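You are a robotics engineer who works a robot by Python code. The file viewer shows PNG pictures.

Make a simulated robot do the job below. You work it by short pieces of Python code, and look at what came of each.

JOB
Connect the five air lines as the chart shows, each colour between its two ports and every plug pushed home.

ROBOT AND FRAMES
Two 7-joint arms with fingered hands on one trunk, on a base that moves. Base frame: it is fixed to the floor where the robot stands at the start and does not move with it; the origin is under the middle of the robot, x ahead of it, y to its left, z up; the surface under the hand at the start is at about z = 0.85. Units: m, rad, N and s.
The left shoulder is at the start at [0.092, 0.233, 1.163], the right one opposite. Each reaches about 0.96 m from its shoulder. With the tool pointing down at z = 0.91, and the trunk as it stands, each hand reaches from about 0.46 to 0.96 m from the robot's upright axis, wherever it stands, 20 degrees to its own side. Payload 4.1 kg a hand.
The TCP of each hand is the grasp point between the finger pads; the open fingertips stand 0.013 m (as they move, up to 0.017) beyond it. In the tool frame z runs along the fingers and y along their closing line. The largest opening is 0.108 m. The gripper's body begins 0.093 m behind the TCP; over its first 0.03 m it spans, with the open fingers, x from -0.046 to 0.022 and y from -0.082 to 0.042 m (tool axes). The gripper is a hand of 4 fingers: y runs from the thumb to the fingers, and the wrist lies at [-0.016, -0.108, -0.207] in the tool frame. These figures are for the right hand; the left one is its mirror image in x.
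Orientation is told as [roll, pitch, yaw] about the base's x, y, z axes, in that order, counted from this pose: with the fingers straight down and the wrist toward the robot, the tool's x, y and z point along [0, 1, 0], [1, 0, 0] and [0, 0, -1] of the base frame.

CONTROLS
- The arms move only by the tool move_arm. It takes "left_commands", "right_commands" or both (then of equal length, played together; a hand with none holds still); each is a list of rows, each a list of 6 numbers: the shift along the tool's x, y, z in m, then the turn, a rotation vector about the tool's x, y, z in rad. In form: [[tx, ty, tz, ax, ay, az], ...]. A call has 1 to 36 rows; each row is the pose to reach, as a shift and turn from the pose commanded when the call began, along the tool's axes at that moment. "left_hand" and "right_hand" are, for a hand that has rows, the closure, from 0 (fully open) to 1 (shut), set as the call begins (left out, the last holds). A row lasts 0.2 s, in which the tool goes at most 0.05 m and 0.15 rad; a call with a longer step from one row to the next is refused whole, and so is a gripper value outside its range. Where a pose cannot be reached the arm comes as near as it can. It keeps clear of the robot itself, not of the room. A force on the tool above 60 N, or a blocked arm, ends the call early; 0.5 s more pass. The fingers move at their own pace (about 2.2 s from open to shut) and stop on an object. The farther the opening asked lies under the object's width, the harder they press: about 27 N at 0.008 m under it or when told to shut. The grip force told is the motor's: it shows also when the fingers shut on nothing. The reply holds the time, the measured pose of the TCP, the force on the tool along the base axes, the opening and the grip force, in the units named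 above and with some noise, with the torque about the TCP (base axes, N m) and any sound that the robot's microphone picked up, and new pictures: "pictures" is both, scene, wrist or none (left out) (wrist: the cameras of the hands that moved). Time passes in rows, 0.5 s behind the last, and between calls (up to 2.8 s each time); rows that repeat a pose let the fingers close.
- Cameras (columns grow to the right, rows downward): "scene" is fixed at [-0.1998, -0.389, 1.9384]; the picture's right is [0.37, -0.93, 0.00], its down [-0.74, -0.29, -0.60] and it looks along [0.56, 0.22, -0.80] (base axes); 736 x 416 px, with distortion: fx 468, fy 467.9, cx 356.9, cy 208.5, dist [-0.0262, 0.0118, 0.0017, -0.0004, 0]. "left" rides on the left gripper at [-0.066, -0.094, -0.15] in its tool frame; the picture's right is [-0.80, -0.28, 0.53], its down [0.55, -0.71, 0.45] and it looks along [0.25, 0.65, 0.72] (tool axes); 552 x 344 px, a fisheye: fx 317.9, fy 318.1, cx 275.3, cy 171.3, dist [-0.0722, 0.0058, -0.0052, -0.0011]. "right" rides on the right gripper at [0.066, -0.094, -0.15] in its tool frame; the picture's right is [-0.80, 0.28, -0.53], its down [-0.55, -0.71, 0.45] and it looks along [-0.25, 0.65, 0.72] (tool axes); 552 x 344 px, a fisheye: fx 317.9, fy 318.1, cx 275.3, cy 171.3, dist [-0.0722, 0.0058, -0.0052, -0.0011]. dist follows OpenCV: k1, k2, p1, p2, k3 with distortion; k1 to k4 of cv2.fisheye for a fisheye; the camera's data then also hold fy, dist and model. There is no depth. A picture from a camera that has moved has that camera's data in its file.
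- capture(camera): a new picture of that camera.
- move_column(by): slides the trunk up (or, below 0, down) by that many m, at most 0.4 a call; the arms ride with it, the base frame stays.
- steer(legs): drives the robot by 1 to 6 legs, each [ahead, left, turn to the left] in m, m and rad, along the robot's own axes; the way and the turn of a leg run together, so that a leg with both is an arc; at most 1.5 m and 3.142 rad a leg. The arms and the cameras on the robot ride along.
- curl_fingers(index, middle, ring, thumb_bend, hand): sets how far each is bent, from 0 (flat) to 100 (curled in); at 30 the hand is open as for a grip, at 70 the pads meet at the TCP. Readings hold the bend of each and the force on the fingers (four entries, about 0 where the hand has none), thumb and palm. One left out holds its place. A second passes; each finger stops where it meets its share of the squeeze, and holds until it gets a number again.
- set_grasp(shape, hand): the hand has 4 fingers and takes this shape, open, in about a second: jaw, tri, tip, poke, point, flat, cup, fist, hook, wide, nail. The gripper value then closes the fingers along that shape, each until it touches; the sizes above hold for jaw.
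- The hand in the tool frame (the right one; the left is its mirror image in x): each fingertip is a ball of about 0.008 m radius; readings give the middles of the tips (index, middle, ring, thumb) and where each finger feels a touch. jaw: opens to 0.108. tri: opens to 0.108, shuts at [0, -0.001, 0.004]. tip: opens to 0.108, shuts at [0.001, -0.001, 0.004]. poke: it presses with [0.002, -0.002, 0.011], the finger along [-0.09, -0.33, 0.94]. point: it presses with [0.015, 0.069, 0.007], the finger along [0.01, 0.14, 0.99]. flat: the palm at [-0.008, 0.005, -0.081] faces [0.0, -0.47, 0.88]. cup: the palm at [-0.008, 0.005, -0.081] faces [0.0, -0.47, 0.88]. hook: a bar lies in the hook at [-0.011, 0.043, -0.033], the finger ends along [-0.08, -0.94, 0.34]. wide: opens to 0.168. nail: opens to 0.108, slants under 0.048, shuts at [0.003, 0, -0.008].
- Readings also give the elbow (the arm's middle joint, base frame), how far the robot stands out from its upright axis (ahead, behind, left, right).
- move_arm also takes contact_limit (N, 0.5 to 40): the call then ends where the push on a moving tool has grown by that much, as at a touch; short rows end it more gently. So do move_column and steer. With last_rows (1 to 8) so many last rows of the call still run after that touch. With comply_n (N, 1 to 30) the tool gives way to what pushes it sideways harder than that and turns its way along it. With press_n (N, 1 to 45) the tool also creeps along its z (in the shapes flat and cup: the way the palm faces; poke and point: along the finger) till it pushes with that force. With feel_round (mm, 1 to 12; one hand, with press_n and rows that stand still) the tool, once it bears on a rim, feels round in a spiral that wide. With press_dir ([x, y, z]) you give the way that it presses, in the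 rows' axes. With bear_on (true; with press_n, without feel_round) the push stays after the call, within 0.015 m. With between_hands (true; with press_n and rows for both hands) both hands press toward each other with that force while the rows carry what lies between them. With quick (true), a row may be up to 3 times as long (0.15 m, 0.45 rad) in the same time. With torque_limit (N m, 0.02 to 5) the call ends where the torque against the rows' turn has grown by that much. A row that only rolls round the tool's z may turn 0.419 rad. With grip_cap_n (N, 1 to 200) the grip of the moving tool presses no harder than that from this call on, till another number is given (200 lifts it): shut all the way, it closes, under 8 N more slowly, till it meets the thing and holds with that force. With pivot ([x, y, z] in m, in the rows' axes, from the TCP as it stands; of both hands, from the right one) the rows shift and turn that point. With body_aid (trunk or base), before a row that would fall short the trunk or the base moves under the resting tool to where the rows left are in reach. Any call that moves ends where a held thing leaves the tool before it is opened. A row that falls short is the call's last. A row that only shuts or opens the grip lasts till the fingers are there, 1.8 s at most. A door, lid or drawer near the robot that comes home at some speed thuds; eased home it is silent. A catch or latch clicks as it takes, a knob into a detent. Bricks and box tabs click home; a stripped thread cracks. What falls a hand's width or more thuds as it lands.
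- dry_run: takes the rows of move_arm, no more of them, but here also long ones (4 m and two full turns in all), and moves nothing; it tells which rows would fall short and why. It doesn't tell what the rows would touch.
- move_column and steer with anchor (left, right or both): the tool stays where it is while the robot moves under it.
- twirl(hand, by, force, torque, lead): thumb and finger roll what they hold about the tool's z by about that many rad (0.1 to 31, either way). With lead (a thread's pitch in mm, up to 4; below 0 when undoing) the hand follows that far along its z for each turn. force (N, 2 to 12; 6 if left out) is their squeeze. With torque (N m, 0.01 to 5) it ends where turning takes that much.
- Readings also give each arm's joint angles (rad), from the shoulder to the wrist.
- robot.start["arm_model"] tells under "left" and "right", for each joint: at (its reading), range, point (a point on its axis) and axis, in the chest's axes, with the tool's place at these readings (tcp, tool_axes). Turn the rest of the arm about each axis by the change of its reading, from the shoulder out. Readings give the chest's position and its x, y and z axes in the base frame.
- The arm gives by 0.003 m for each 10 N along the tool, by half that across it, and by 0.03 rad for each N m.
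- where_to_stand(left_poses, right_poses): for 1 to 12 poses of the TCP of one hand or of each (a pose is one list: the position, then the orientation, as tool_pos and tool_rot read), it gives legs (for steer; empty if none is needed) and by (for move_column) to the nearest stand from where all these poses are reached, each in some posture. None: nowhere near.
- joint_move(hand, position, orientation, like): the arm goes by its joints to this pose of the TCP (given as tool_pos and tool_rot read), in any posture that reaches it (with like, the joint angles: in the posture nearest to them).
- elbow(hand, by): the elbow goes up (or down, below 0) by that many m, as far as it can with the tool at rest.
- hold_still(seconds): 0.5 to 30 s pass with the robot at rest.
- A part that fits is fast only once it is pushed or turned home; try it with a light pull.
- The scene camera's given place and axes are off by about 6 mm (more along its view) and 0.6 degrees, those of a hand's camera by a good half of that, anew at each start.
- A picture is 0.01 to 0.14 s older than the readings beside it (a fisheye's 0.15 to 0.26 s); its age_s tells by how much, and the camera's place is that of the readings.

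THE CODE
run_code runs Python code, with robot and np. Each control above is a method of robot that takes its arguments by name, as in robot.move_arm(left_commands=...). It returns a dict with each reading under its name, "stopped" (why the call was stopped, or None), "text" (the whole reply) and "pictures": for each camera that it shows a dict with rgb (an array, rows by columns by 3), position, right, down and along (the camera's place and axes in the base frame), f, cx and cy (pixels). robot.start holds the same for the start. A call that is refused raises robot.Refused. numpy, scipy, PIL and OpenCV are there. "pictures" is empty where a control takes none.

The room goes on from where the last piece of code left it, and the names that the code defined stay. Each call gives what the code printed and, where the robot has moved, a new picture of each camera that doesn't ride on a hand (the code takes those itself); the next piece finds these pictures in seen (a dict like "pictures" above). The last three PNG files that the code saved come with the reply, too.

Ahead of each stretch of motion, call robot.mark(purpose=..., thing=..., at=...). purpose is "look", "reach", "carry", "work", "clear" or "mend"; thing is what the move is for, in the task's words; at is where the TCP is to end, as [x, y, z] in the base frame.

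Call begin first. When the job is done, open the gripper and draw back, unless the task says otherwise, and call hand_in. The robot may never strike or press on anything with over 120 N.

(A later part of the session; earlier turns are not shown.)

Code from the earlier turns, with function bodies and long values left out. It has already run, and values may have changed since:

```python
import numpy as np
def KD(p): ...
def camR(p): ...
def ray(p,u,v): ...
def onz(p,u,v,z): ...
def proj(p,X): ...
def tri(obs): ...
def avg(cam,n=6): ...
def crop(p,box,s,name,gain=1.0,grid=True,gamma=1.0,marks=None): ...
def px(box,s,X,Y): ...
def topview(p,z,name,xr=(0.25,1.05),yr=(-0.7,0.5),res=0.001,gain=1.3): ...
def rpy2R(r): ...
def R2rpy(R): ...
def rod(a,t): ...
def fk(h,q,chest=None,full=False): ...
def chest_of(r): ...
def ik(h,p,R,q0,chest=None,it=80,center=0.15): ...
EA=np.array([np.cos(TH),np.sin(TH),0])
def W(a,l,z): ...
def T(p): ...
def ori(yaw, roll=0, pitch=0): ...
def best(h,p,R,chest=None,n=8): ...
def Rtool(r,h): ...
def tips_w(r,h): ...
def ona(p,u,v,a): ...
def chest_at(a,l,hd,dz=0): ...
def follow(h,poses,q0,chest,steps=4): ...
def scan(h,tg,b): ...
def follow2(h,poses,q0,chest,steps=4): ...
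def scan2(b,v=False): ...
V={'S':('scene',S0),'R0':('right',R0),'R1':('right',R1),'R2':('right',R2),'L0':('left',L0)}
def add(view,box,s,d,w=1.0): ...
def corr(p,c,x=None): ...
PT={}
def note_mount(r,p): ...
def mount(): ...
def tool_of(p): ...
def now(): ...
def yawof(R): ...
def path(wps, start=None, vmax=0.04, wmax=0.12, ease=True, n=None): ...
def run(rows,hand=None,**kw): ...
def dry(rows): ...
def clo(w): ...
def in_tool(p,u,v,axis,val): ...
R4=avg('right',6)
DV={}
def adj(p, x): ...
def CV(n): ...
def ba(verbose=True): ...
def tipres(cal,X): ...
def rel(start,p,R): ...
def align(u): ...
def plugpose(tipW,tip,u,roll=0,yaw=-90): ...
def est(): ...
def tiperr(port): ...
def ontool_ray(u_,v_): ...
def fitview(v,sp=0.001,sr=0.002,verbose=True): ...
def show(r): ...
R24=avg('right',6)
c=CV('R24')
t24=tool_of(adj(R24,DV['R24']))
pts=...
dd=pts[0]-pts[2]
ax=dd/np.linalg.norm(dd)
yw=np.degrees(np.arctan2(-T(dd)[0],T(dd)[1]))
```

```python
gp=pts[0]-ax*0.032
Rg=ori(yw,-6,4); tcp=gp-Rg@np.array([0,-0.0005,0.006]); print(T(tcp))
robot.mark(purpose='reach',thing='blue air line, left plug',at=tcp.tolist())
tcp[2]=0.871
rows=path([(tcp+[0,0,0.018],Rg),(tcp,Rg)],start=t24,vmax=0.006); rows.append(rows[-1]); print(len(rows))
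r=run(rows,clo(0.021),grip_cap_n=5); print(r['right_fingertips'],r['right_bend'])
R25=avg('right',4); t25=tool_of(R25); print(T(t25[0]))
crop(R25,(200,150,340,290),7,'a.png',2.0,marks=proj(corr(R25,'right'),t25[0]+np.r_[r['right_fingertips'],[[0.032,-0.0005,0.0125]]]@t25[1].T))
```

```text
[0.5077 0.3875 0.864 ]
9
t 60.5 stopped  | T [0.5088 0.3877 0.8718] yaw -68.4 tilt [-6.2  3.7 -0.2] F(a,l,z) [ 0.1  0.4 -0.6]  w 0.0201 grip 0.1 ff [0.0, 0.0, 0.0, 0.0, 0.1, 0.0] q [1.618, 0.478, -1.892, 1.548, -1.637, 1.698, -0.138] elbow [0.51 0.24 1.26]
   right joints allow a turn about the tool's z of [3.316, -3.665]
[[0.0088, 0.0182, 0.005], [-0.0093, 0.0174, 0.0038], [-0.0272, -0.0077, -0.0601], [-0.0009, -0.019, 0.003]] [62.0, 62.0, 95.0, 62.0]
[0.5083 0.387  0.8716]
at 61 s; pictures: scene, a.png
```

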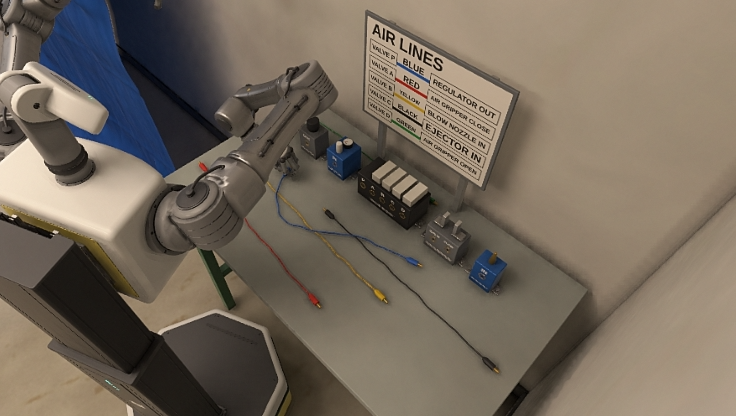

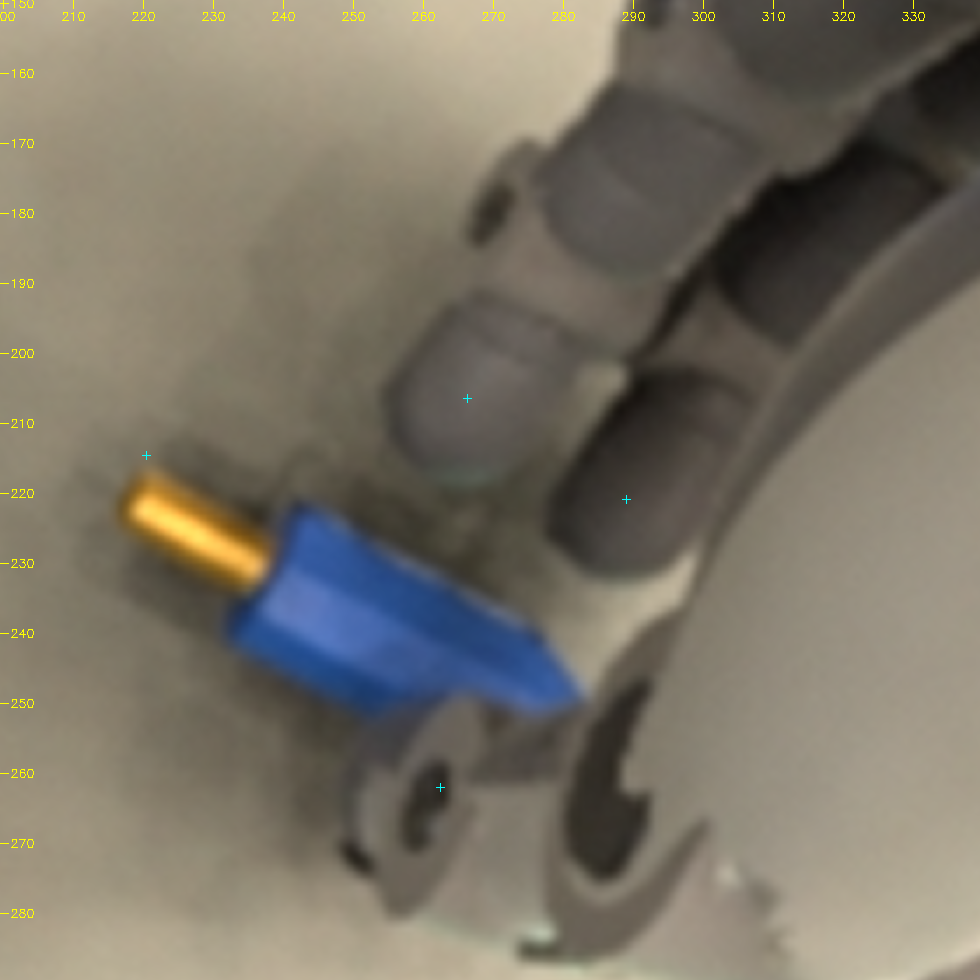

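```python
c=corr(R25,'right')
pts=[onz(c,*px((200,150),7,*XY),0.858) for XY in [(132,493),(262,567),(583,705)]]
dd=pts[0]-pts[2]; ax=dd/np.linalg.norm(dd); print(T(pts),np.degrees(np.arctan2(-T(dd)[0],T(dd)[1])))
gp=pts[0]-ax*0.032; tcp=gp-t25[1]@np.array([0,-0.0005,0.006]); dxy=tcp-t25[0]; dxy[2]=0; print(T(dxy)*1000)
rw=rel(t25,t25[0]+dxy+[0,0,-0.003],t25[1])
dn=(np.array([0,0,-1.])@t25[1]).tolist()
r=run([rw]*5,press_n=3,press_dir=dn); print(r['right_fingertips'])
r=run([[0]*6]*3,1.0,grip_cap_n=4,press_n=3,press_dir=dn); print(r['right_fingertips'])
r=run([[0]*6]*4,press_n=7,press_dir=dn); print(r['right_fingertips']); print(T(now()[0]))
R26=avg('right',4); t26=tool_of(R26)
crop(R26,(200,150,340,290),7,'a.png',2.0,marks=proj(corr(R26,'right'),t26[0]+np.r_[r['right_fingertips']]@t26[1].T))
```

```text
[[0.5375 0.4003 0.858 ]
 [0.525  0.3953 0.858 ]
 [0.495  0.3794 0.858 ]] -63.87144241691284
[ 0.0759 -0.8819  0.    ]
t 61.8 stopped  | T [0.5082 0.386  0.8659] yaw -68.2 tilt [-6.1  3.8 -0.2] F(a,l,z) [-1.4  0.6  3.8] ('mean', array([-0.14,  0.3 ,  1.22])) w 0.0207 grip 0.0 ff [0.0, 0.0, 0.0, 0.0, 4.3, 0.1] q [1.607, 0.473, -1.897, 1.543, -1.644, 1.691, -0.134] elbow [0.51 0.24 1.25]
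   right_touch [None, None, None, [0.0033, -0.0224, 0.0127]]
   right joints allow a turn about the tool's z of [3.316, -3.665]
[[0.0089, 0.0185, 0.0045], [-0.0101, 0.019, 0.0033], [-0.0272, -0.0077, -0.0601], [-0.0009, -0.019, 0.003]]
t 63.3 stopped  | T [0.508  0.3852 0.8654] yaw -68.3 tilt [-6.2  3.8 -0.2] F(a,l,z) [ 0.6 -0.2  2.6] ('mean', array([-0.1 ,  0.42,  2.3 ])) w 0.0068 grip 3.8 ff [3.2, 1.6, 0.0, 0.0, 4.9, 0.1] q [1.607, 0.473, -1.897, 1.545, -1.644, 1.693, -0.133] elbow [0.51 0.23 1.26]
   right_touch [[0.0097, 0.0056, 0.0067], [-0.007, 0.0076, 0.0063], None, [0.0, -0.0071, 0.0049]]
   right joints allow a turn about the tool's z of [3.316, -3.665]
[[0.0099, 0.0112, 0.0044], [-0.0089, 0.0124, 0.0039], [-0.0273, -0.0079, -0.0649], [0.0001, -0.0126, 0.0034]]
t 64.3 stopped  | T [0.5084 0.3866 0.8644] yaw -68.3 tilt [-6.2  3.8 -0.2] F(a,l,z) [-0.2 -0.8  7.2] ('mean', array([-0.53, -0.02,  5.44])) w 0.0072 grip 4.2 ff [4.8, 2.8, 0.1, 0.0, 8.1, 0.1] q [1.606, 0.471, -1.897, 1.541, -1.646, 1.691, -0.134] elbow [0.51 0.24 1.26]
   right_touch [[0.0088, 0.0064, 0.0067], [-0.0075, 0.0081, 0.0068], None, [0.0011, -0.0091, 0.0068]]
   right joints allow a turn about the tool's z of [3.316, -3.665]
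[[0.0099, 0.0112, 0.0044], [-0.0089, 0.0124, 0.0039], [-0.0271, -0.0064, -0.067], [-0.0004, -0.0131, 0.003]]
[0.5082 0.386  0.8644]
at 64 s; pictures: scene, a.png
```

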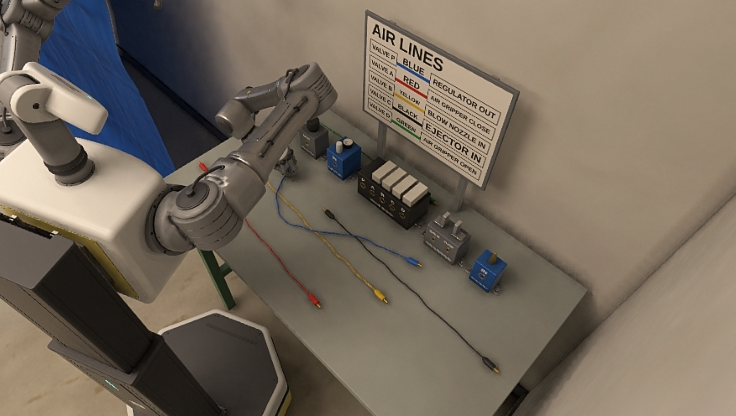

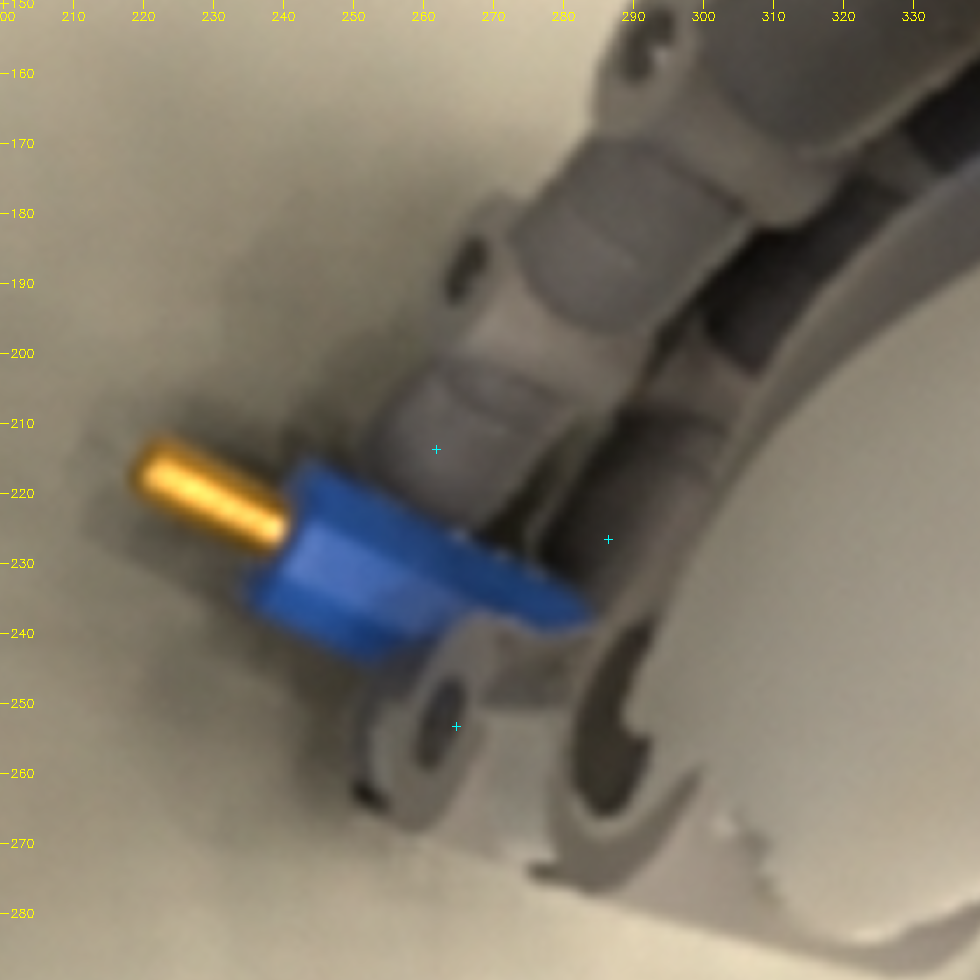

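```python
rows=[[0,0,0,np.radians(a),0,0] for a in (2.5,5,7.5,7.5,7.5)]
r=run(rows,pivot=[0.002,-0.016,0.0125],press_n=6,press_dir=dn); print(r['right_fingertips']); print(T(now()[0]))
r=run([[0]*6]*2,1.0,grip_cap_n=18); print(r['right_fingertips']); print(T(now()[0]))
R27=avg('right',4); t27=tool_of(R27)
crop(R27,(200,150,340,290),7,'a.png',2.0,marks=proj(corr(R27,'right'),t27[0]+np.r_[r['right_fingertips']]@t27[1].T))
```

```text
t 65.5 stopped  | T [0.509  0.3843 0.8639] yaw -67.3 tilt [1.3 4.  0. ] F(a,l,z) [-1.6 -0.6  8.2] ('mean', array([-0.8 , -0.67,  7.89])) w 0.0074 grip 3.9 ff [4.3, 2.8, 0.0, 0.1, 6.5, 0.0] q [1.593, 0.564, -1.862, 1.62, -1.672, 1.592, -0.145] elbow [0.52 0.2  1.26]
   right_touch [[0.0085, 0.0055, 0.0064], [-0.007, 0.0068, 0.0052], None, [0.0005, -0.0077, 0.0031]]
   right joints allow a turn about the tool's z of [3.491, -3.84]
[[0.0099, 0.0112, 0.0044], [-0.0089, 0.0124, 0.0039], [-0.0271, -0.0064, -0.067], [-0.0004, -0.0131, 0.003]]
[0.5092 0.3843 0.8634]
t 66.4 stopped  | T [0.509  0.384  0.8641] yaw -67.3 tilt [1.4 3.8 0. ] F(a,l,z) [-1.5 -0.5  5.4] ('mean', array([-0.54, -0.06,  7.32])) w 0.0073 grip 17.9 ff [9.3, 6.0, 0.1, 0.0, 18.2, 0.0] q [1.593, 0.565, -1.862, 1.621, -1.672, 1.592, -0.147] elbow [0.52 0.2  1.27]
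   right_touch [[0.0097, 0.0071, 0.0052], [-0.0081, 0.0068, 0.0049], None, [0.0006, -0.0073, 0.0039]]
   right joints allow a turn about the tool's z of [3.491, -3.84]
[[0.0108, 0.0109, 0.0038], [-0.0101, 0.0115, 0.0039], [-0.0274, -0.0045, -0.0701], [0.0001, -0.0123, 0.0026]]
[0.5091 0.384  0.8636]
at 66 s; pictures: scene, a.png
```

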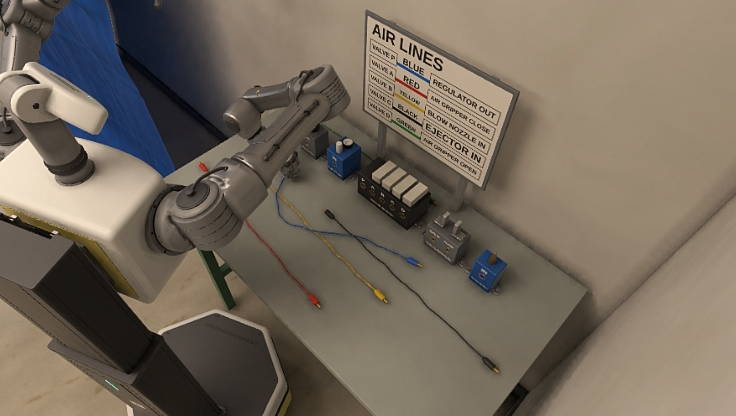

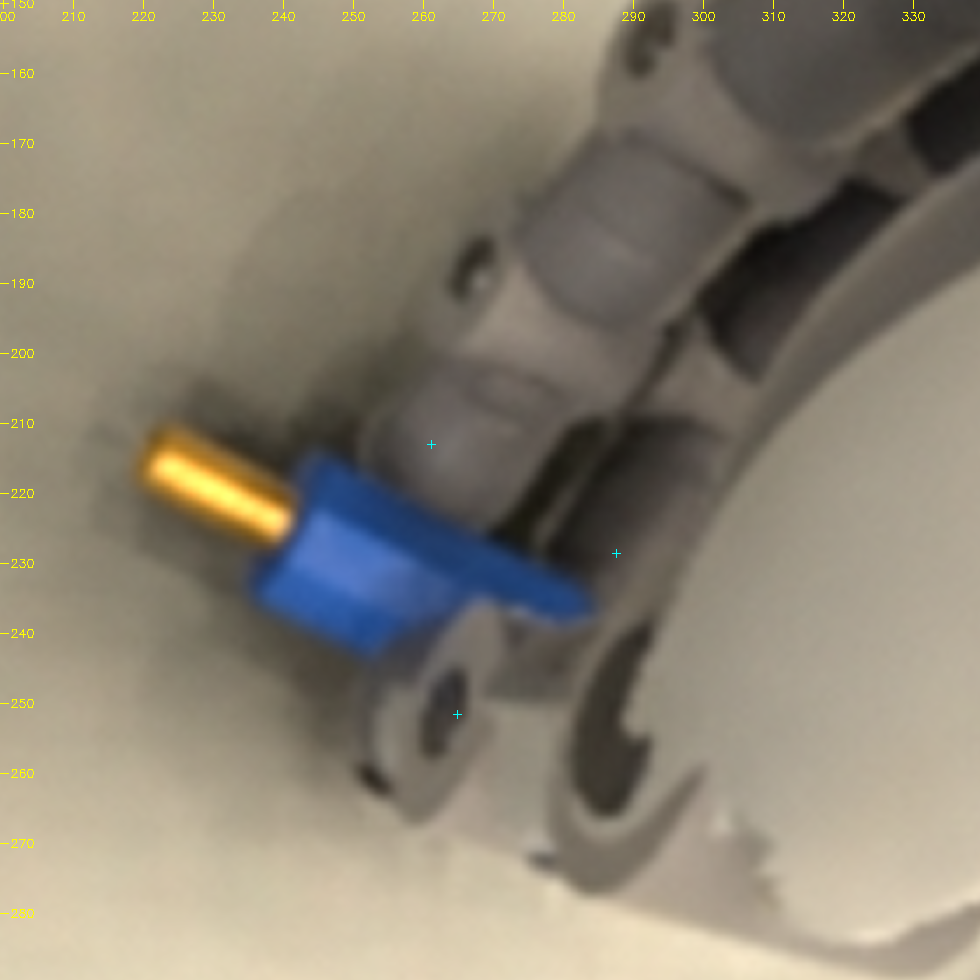

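```python
robot.mark(purpose='carry',thing='blue air line, left plug to REGULATOR OUT',at=W(0.594,0.404,0.908).tolist())
up=np.array([0,0,1.])@t27[1]
r=run([np.r_[up*d,0,0,0].tolist() for d in (0.003,0.007,0.014,0.014,0.014)]); print(r['right_fingertips'])
R28=avg('right',6); t28=tool_of(R28)
crop(R28,(200,150,340,290),7,'a.png',2.0,marks=proj(corr(R28,'right'),t28[0]+np.r_[r['right_fingertips']]@t28[1].T))
```

```text
t 67.9 stopped  | T [0.51   0.3849 0.8764] yaw -67.3 tilt [1.4 3.8 0. ] F(a,l,z) [ 0.  -0.1 -0.3] ('mean', array([ 0.05, -0.19,  0.24])) w 0.006 grip 18.0 ff [8.2, 7.7, 0.0, 0.0, 14.0, 0.0] q [1.611, 0.576, -1.854, 1.635, -1.658, 1.604, -0.148] elbow [0.52 0.2  1.27]
   right_touch [[0.0092, 0.0062, 0.0067], [-0.007, 0.0072, 0.0066], None, [0.0011, -0.005, 0.0051]]
   right joints allow a turn about the tool's z of [3.491, -3.84]
[[0.0105, 0.01, 0.0046], [-0.0093, 0.011, 0.0043], [-0.0263, -0.0049, -0.0716], [0.0014, -0.0098, 0.0026]]
at 68 s; pictures: scene, a.png
```

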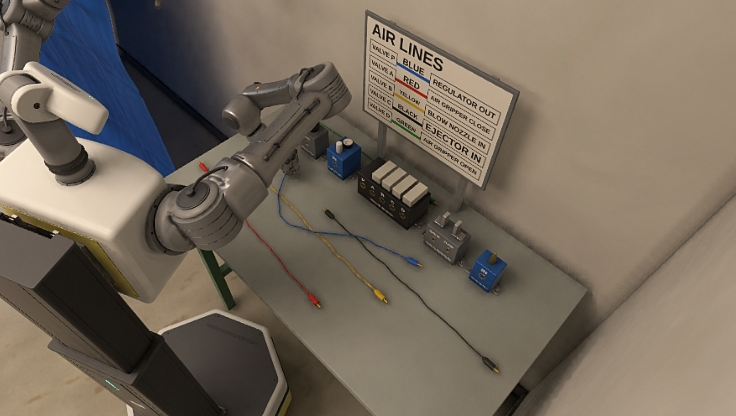

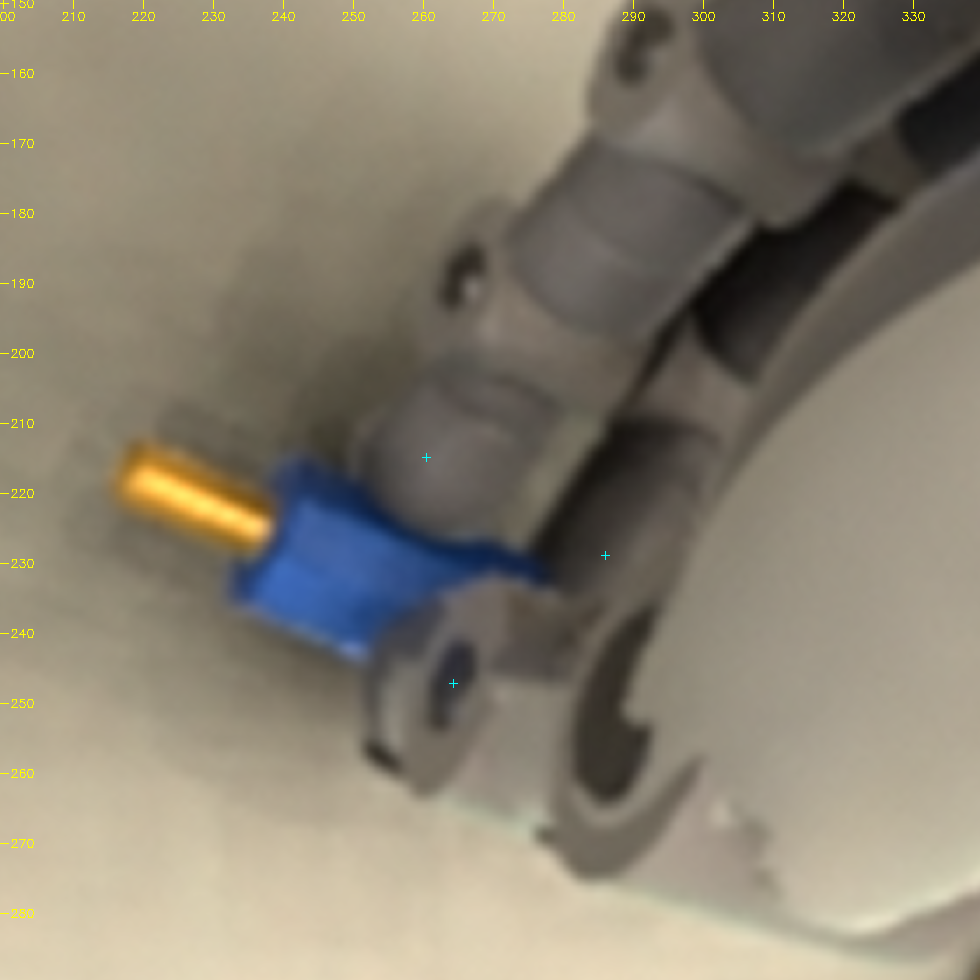

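```python
robot.mark(purpose='mend',thing='blue air line, left plug',at=W(0.51,0.385,0.864).tolist())
dn=(np.array([0,0,-1.])@t28[1])
r=run([np.r_[dn*d,0,0,0].tolist() for d in (0.005,0.008,0.009)]); print(r['right_fingertips'])
r=run([[0]*6]*6,1.0,grip_cap_n=3,press_n=7,press_dir=dn.tolist()); print(r['right_fingertips'])
R29=avg('right',4); t29=tool_of(R29); print(T(t29[0]))
crop(R29,(200,150,340,290),7,'a.png',2.0,marks=proj(corr(R29,'right'),t29[0]+np.r_[r['right_fingertips']]@t29[1].T))
```

```text
t 69.0 stopped  | T [0.5107 0.3845 0.8677] yaw -67.3 tilt [1.4 3.8 0. ] F(a,l,z) [-0.9 -0.9  0.5]  w 0.0053 grip 18.3 ff [8.3, 7.9, 0.1, 0.0, 14.5, 0.1] q [1.597, 0.567, -1.859, 1.623, -1.669, 1.595, -0.148] elbow [0.51 0.2  1.27]
   right_touch [[0.0093, 0.0063, 0.0061], [-0.0069, 0.0072, 0.0059], None, [0.0009, -0.0041, 0.005]]
   right joints allow a turn about the tool's z of [3.491, -3.84]
[[0.0105, 0.01, 0.0046], [-0.0093, 0.011, 0.0043], [-0.0263, -0.0049, -0.0716], [0.001, -0.0097, 0.0029]]
t 70.7 stopped  | T [0.5107 0.3842 0.8665] yaw -67.6 tilt [1.3 4.  0. ] F(a,l,z) [-0.5 -0.6  6.9] ('mean', array([ 0.18, -0.64,  6.23])) w 0.0053 grip 3.3 ff [4.1, 2.2, 0.1, 0.0, 4.6, 0.1] q [1.595, 0.565, -1.861, 1.62, -1.67, 1.595, -0.147] elbow [0.52 0.2  1.26]
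   right_touch [[0.0093, 0.0058, 0.0075], [-0.0082, 0.0067, 0.0067], None, [0.0004, -0.0065, 0.0058]]
   right joints allow a turn about the tool's z of [3.491, -3.84]
[[0.01, 0.0099, 0.005], [-0.0093, 0.0106, 0.005], [-0.0269, -0.0062, -0.0667], [0.0015, -0.0111, 0.0029]]
[0.5094 0.3835 0.8665]
at 71 s; pictures: scene, a.png
```

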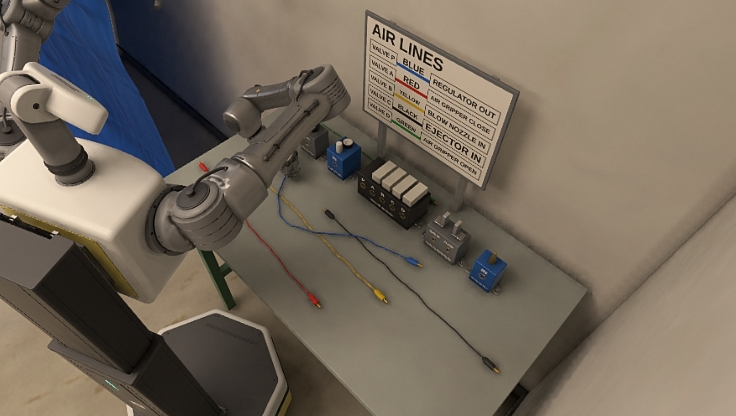

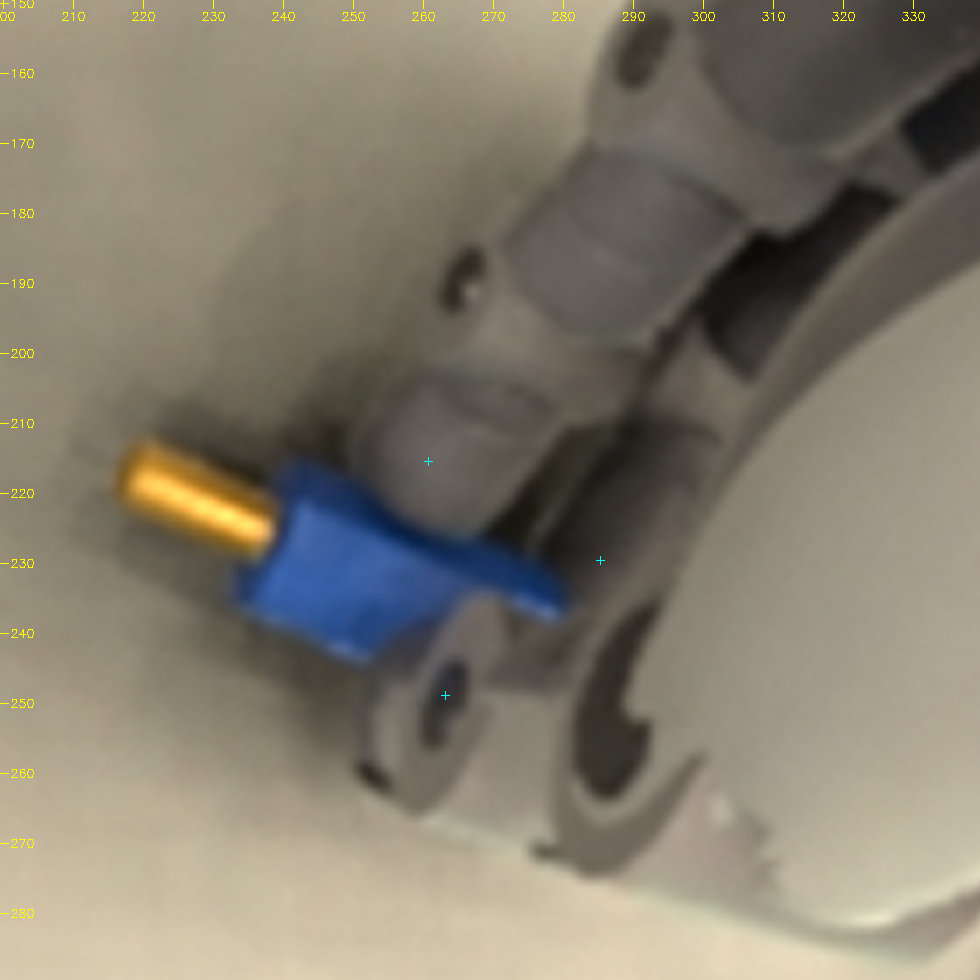

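```python
r=run([[0]*6]*5,1.0,grip_cap_n=2,press_n=15,press_dir=dn.tolist()); print(r['right_fingertips'])
R29=avg('right',4); t29=tool_of(R29); print(T(t29[0]))
crop(R29,(200,150,340,290),7,'a.png',2.0,marks=proj(corr(R29,'right'),t29[0]+np.r_[r['right_fingertips']]@t29[1].T))
```

```text
t 71.8 stopped  | T [0.5099 0.3842 0.8642] yaw -67.4 tilt [1.4 4.  0. ] F(a,l,z) [ 1.1 -1.5 13.1] ('mean', array([ 0.21, -1.37, 11.38])) w 0.0079 grip 2.2 ff [5.8, 1.5, 0.0, 0.1, 6.4, 0.1] q [1.593, 0.564, -1.861, 1.616, -1.674, 1.593, -0.147] elbow [0.52 0.2  1.26]
   right_touch [[0.0085, 0.0059, 0.0059], [-0.0079, 0.0071, 0.0056], None, [0.001, -0.0062, 0.0054]]
   right joints allow a turn about the tool's z of [3.491, -3.84]
[[0.0088, 0.0113, 0.0047], [-0.0093, 0.0122, 0.0047], [-0.0276, -0.0073, -0.0643], [0.0002, -0.0119, 0.0029]]
[0.5094 0.3852 0.8646]
at 72 s; pictures: scene, a.png
```

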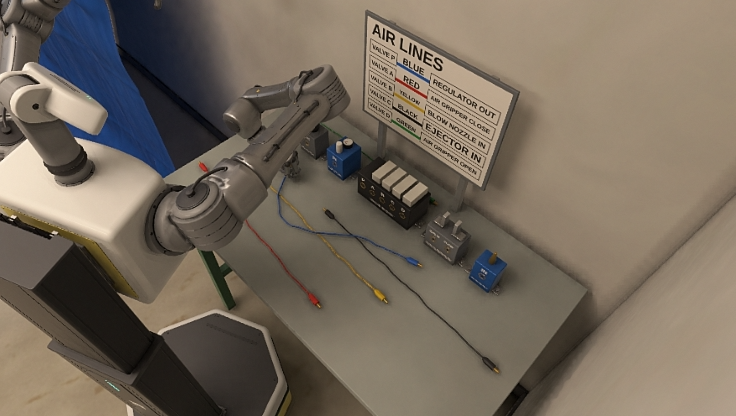

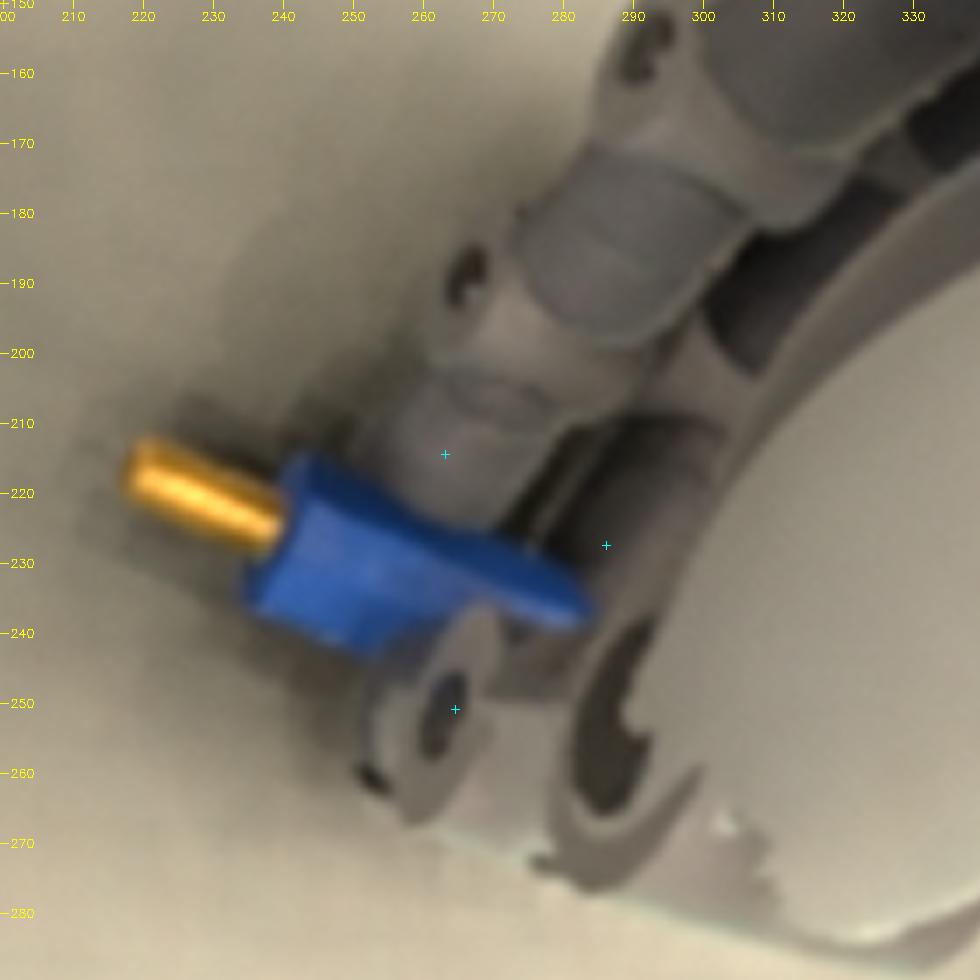

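```python
robot.mark(purpose='carry',thing='blue air line, left plug to REGULATOR OUT',at=W(0.594,0.404,0.908).tolist())
r=run([[0]*6],1.0,grip_cap_n=20); print(r['right_fingertips'])
R30=avg('right',6); t30=tool_of(R30); t30r=(np.array(r['right_tool_pos']),Rtool(r,'right'))
crop(R30,(200,180,310,270),9,'a.png',2.0)
s0=est()
rows=path([(s0[0]+[0,0,0.016],s0[1]),(W(0.512,0.395,0.908),ori(-72,0,4))],start=s0,vmax=0.012); rows+=[rows[-1]]
r=run(rows); print(r['right_fingertips'])
R31=avg('right',6); t31=tool_of(R31); V['R31']=('right',R31)
crop(R31,(200,180,310,270),9,'b.png',2.0)
```

```text
t 72.5 stopped  | T [0.5095 0.3841 0.8643] yaw -67.4 tilt [1.4 4.  0. ] F(a,l,z) [-1.2 -1.4 14.5] ('mean', array([-0.38, -1.43, 13.48])) w 0.0065 grip 20.1 ff [12.4, 9.3, 0.0, 0.1, 20.6, 0.0] q [1.593, 0.564, -1.861, 1.616, -1.674, 1.593, -0.147] elbow [0.52 0.2  1.26]
   right_touch [[0.0091, 0.0069, 0.0059], [-0.0068, 0.0076, 0.0045], None, [0.0015, -0.0057, 0.0051]]
   right joints allow a turn about the tool's z of [3.491, -3.84]
[[0.0097, 0.0097, 0.0047], [-0.0088, 0.0116, 0.0038], [-0.0265, -0.0067, -0.0672], [0.0018, -0.0103, 0.0027]]
t 74.4 stopped  | T [0.5128 0.3942 0.9025] yaw -72.0 tilt [0.2 3.8 0. ] F(a,l,z) [ 0.2  0.3 -0.2]  w 0.0052 grip 20.2 ff [9.6, 6.5, 0.0, 0.0, 16.4, 0.0] q [1.641, 0.567, -1.826, 1.587, -1.585, 1.669, -0.134] elbow [0.52 0.21 1.28]
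   right_touch [[0.0094, 0.0058, 0.0067], [-0.0084, 0.0071, 0.0065], None, [0.0007, -0.005, 0.0048]]
   right joints allow a turn about the tool's z of [3.316, -4.014]
[[0.0095, 0.0104, 0.0047], [-0.0101, 0.0107, 0.0045], [-0.0261, -0.0047, -0.0696], [0.0011, -0.0102, 0.003]]
at 74 s; pictures: scene, a.png, b.png
```

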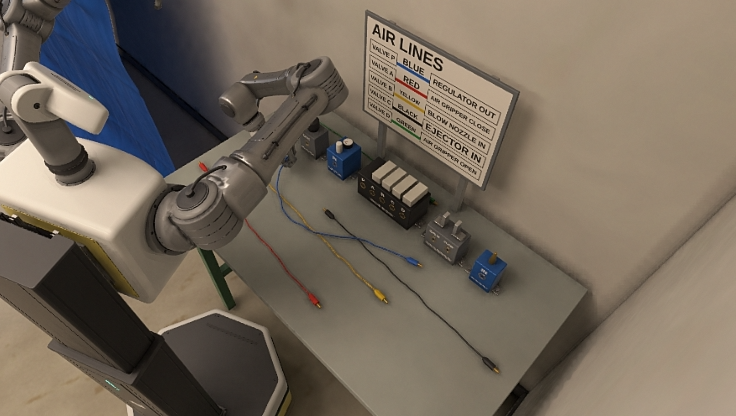

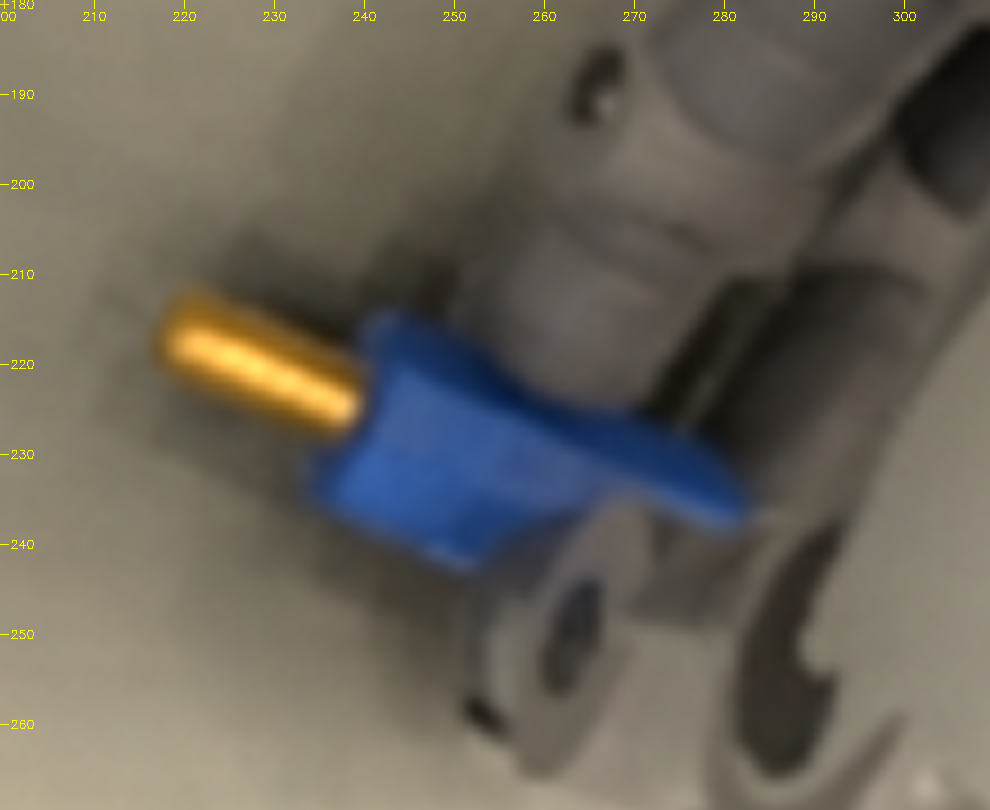

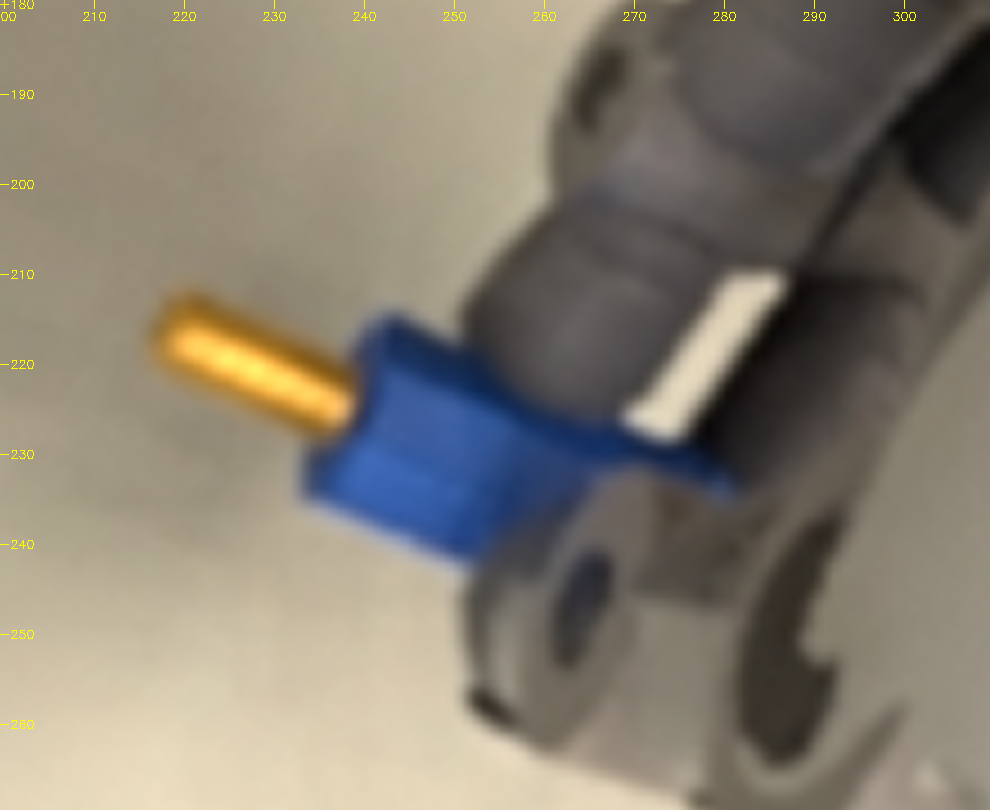

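```python
Bx=((200,180),9)
c=corr(R30,'right'); tt=(t30[0]*0.5+t30r[0]*0.5,t30[1])
pts=[(onz(c,*px(*Bx,*XY),0.858)-t30[0])@t30[1] for XY in [(168,322),(356,403)]]; print('on table',pts,(pts[0]-pts[1])/np.linalg.norm(pts[0]-pts[1]))
for z in (0.007,0.0085,0.010):
    P_=[in_tool(R31,*px(*Bx,*XY),2,z) for XY in [(163,321),(348,406),(390,313),(700,455),(303,492),(475,565)]]
    print(z,P_[:2], [(P_[i]-P_[i+1])/np.linalg.norm(P_[i]-P_[i+1]) for i in (0,2,4)])
Sx=avg('scene',16); Sc=corr(Sx,'scene')
cand=[t31[0]+t31[1]@in_tool(R31,*px(*Bx,163,321),2,z) for z in (0.0,0.0085,0.017)]
crop(Sx,(270,135,320,180),20,'a.png',2.0,marks=proj(Sc,np.array(cand+[PT['reg']])))
crop(R31,(60,60,260,260),5,'b.png',2.0,marks=proj(CV('R31'),np.array(list(PT.values()))))
```

```text
on table [array([ 0.0336, -0.0039,  0.0091]), array([ 0.0197, -0.0021,  0.0081])] [ 0.9896 -0.1252  0.0711]
0.007 [array([ 0.0344, -0.0053,  0.007 ]), array([ 0.0204, -0.0033,  0.007 ])] [array([ 0.9906, -0.1366,  0.    ]), array([ 0.9908, -0.1354,  0.    ]), array([ 0.9896, -0.1439,  0.    ])]
0.0085 [array([ 0.0341, -0.0044,  0.0085]), array([ 0.02  , -0.0025,  0.0085])] [array([ 0.9906, -0.1366,  0.    ]), array([ 0.9908, -0.1354,  0.    ]), array([ 0.9896, -0.1439,  0.    ])]
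0.01 [array([ 0.0338, -0.0036,  0.01  ]), array([ 0.0196, -0.0016,  0.01  ])] [array([ 0.9906, -0.1366,  0.    ]), array([ 0.9908, -0.1354,  0.    ]), array([ 0.9896, -0.1439,  0.    ])]
at 74 s; pictures: a.png, b.png
```

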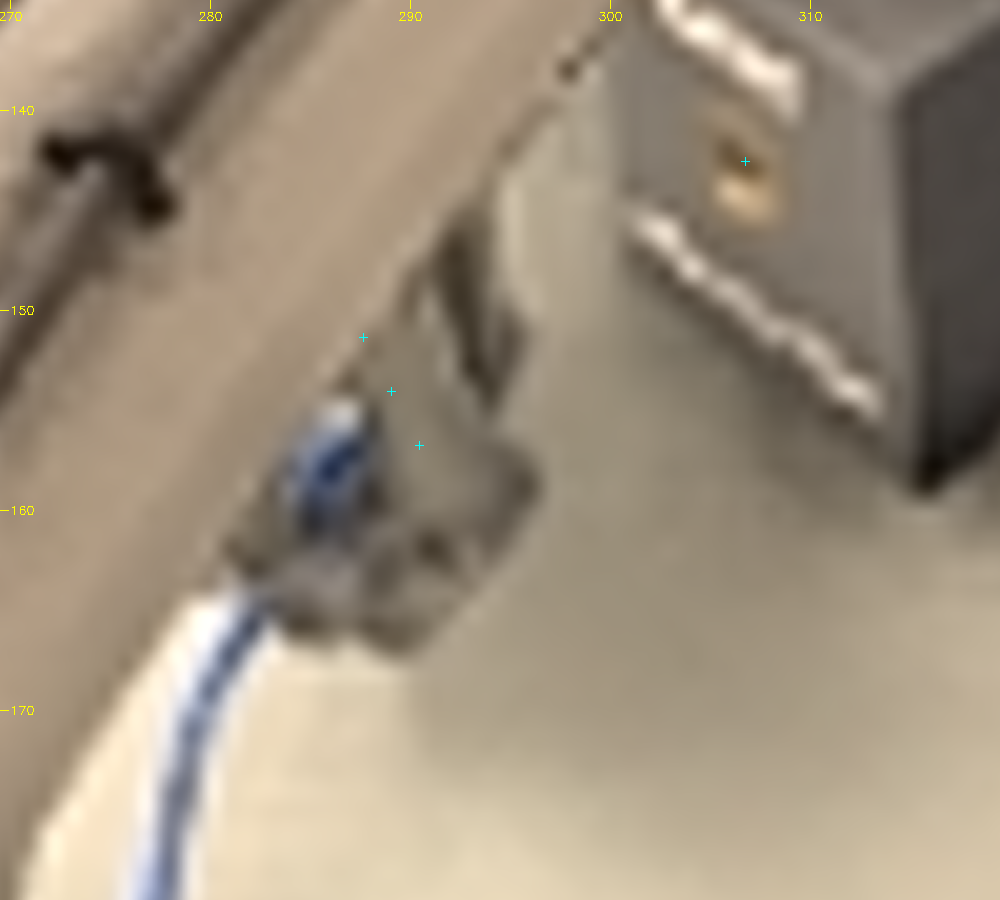

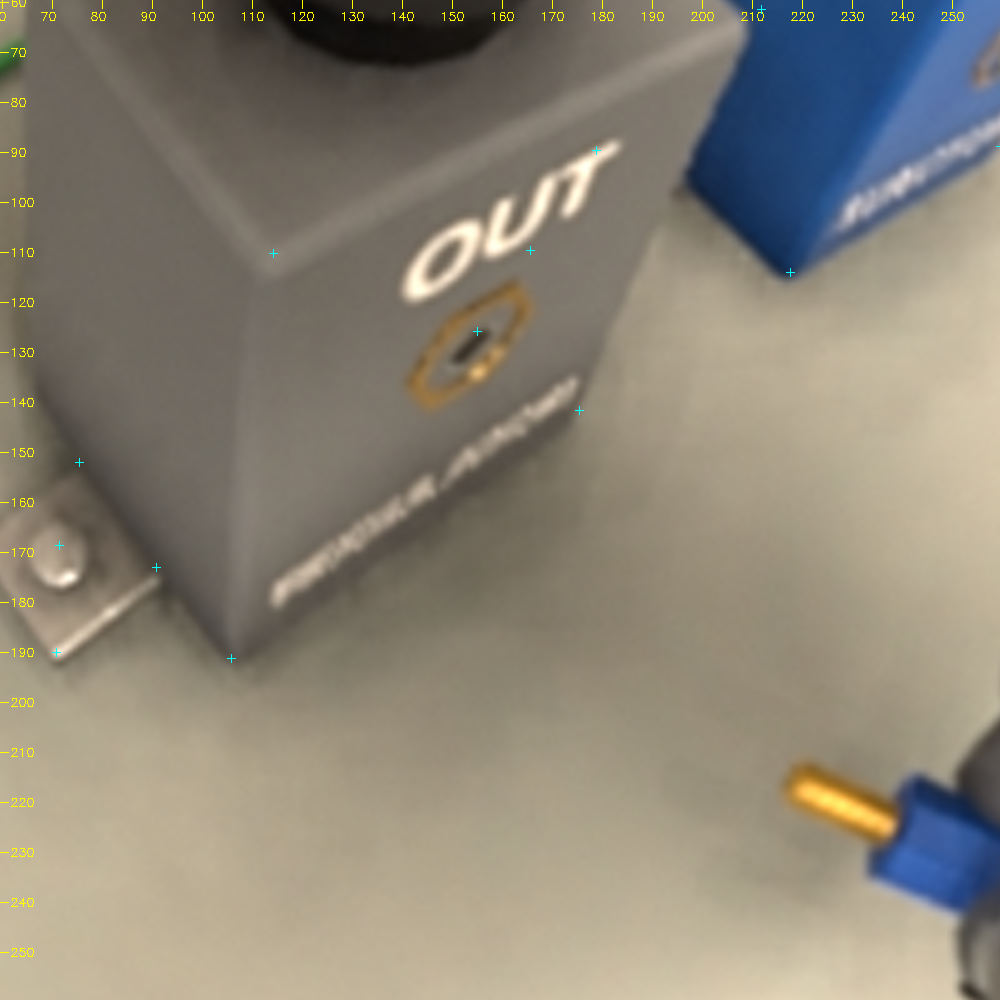

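```python
add('R31',(60,60),5,dict(reg=(469,346)),1.2)
add('R31',(60,60),5,dict(b0=(58,555),b0a=(57,657),b0c=(157,580),eBFL=(787,282),rBFL=(230,663)),0.7)
t31=fitview('R31')
tip=np.array([0.0338,-0.0034,0.0102]); u=np.array([1,-0.115,0.035])
tp=plugpose(PT['reg']-0.012*EA,tip,u); tm=plugpose(PT['reg']-0.035*EA,tip,u)
rows=path([tm,tp],start=t31,vmax=0.015); rows+=[rows[-1]]
r=run(rows); print(tiperr(PT['reg']))
R32=avg('right',8); V['R32']=('right',R32)
crop(R32,(200,180,310,270),9,'a.png',2.2)
crop(R32,(70,160,230,320),7,'b.png',2.2,marks=proj(CV('R32'),np.array([PT[k] for k in ('reg','b0','b0a','b0b','b0c','b0d')])))
```

```text
R31 dv [ 0.1 -0.6  2.1] [ 0.0006 -0.0009  0.0008] rms 0.38
t 76.5 stopped  | T [0.567  0.404  0.9123] yaw -96.7 tilt [-0.   2.3  0. ] F(a,l,z) [0.4 0.2 0.1]  w 0.0048 grip 20.0 ff [9.2, 6.5, 0.1, 0.0, 16.3, 0.0] q [1.588, 0.541, -1.789, 1.223, -1.403, 1.768, -0.091] elbow [0.52 0.21 1.26]
   right_touch [[0.0088, 0.006, 0.0061], [-0.0083, 0.0071, 0.0057], None, [0.0021, -0.0051, 0.0047]]
   right joints allow a turn about the tool's z of [3.142, -4.189]
[-9.1 -0.6  0.5]
at 76 s; pictures: scene, a.png, b.png
```

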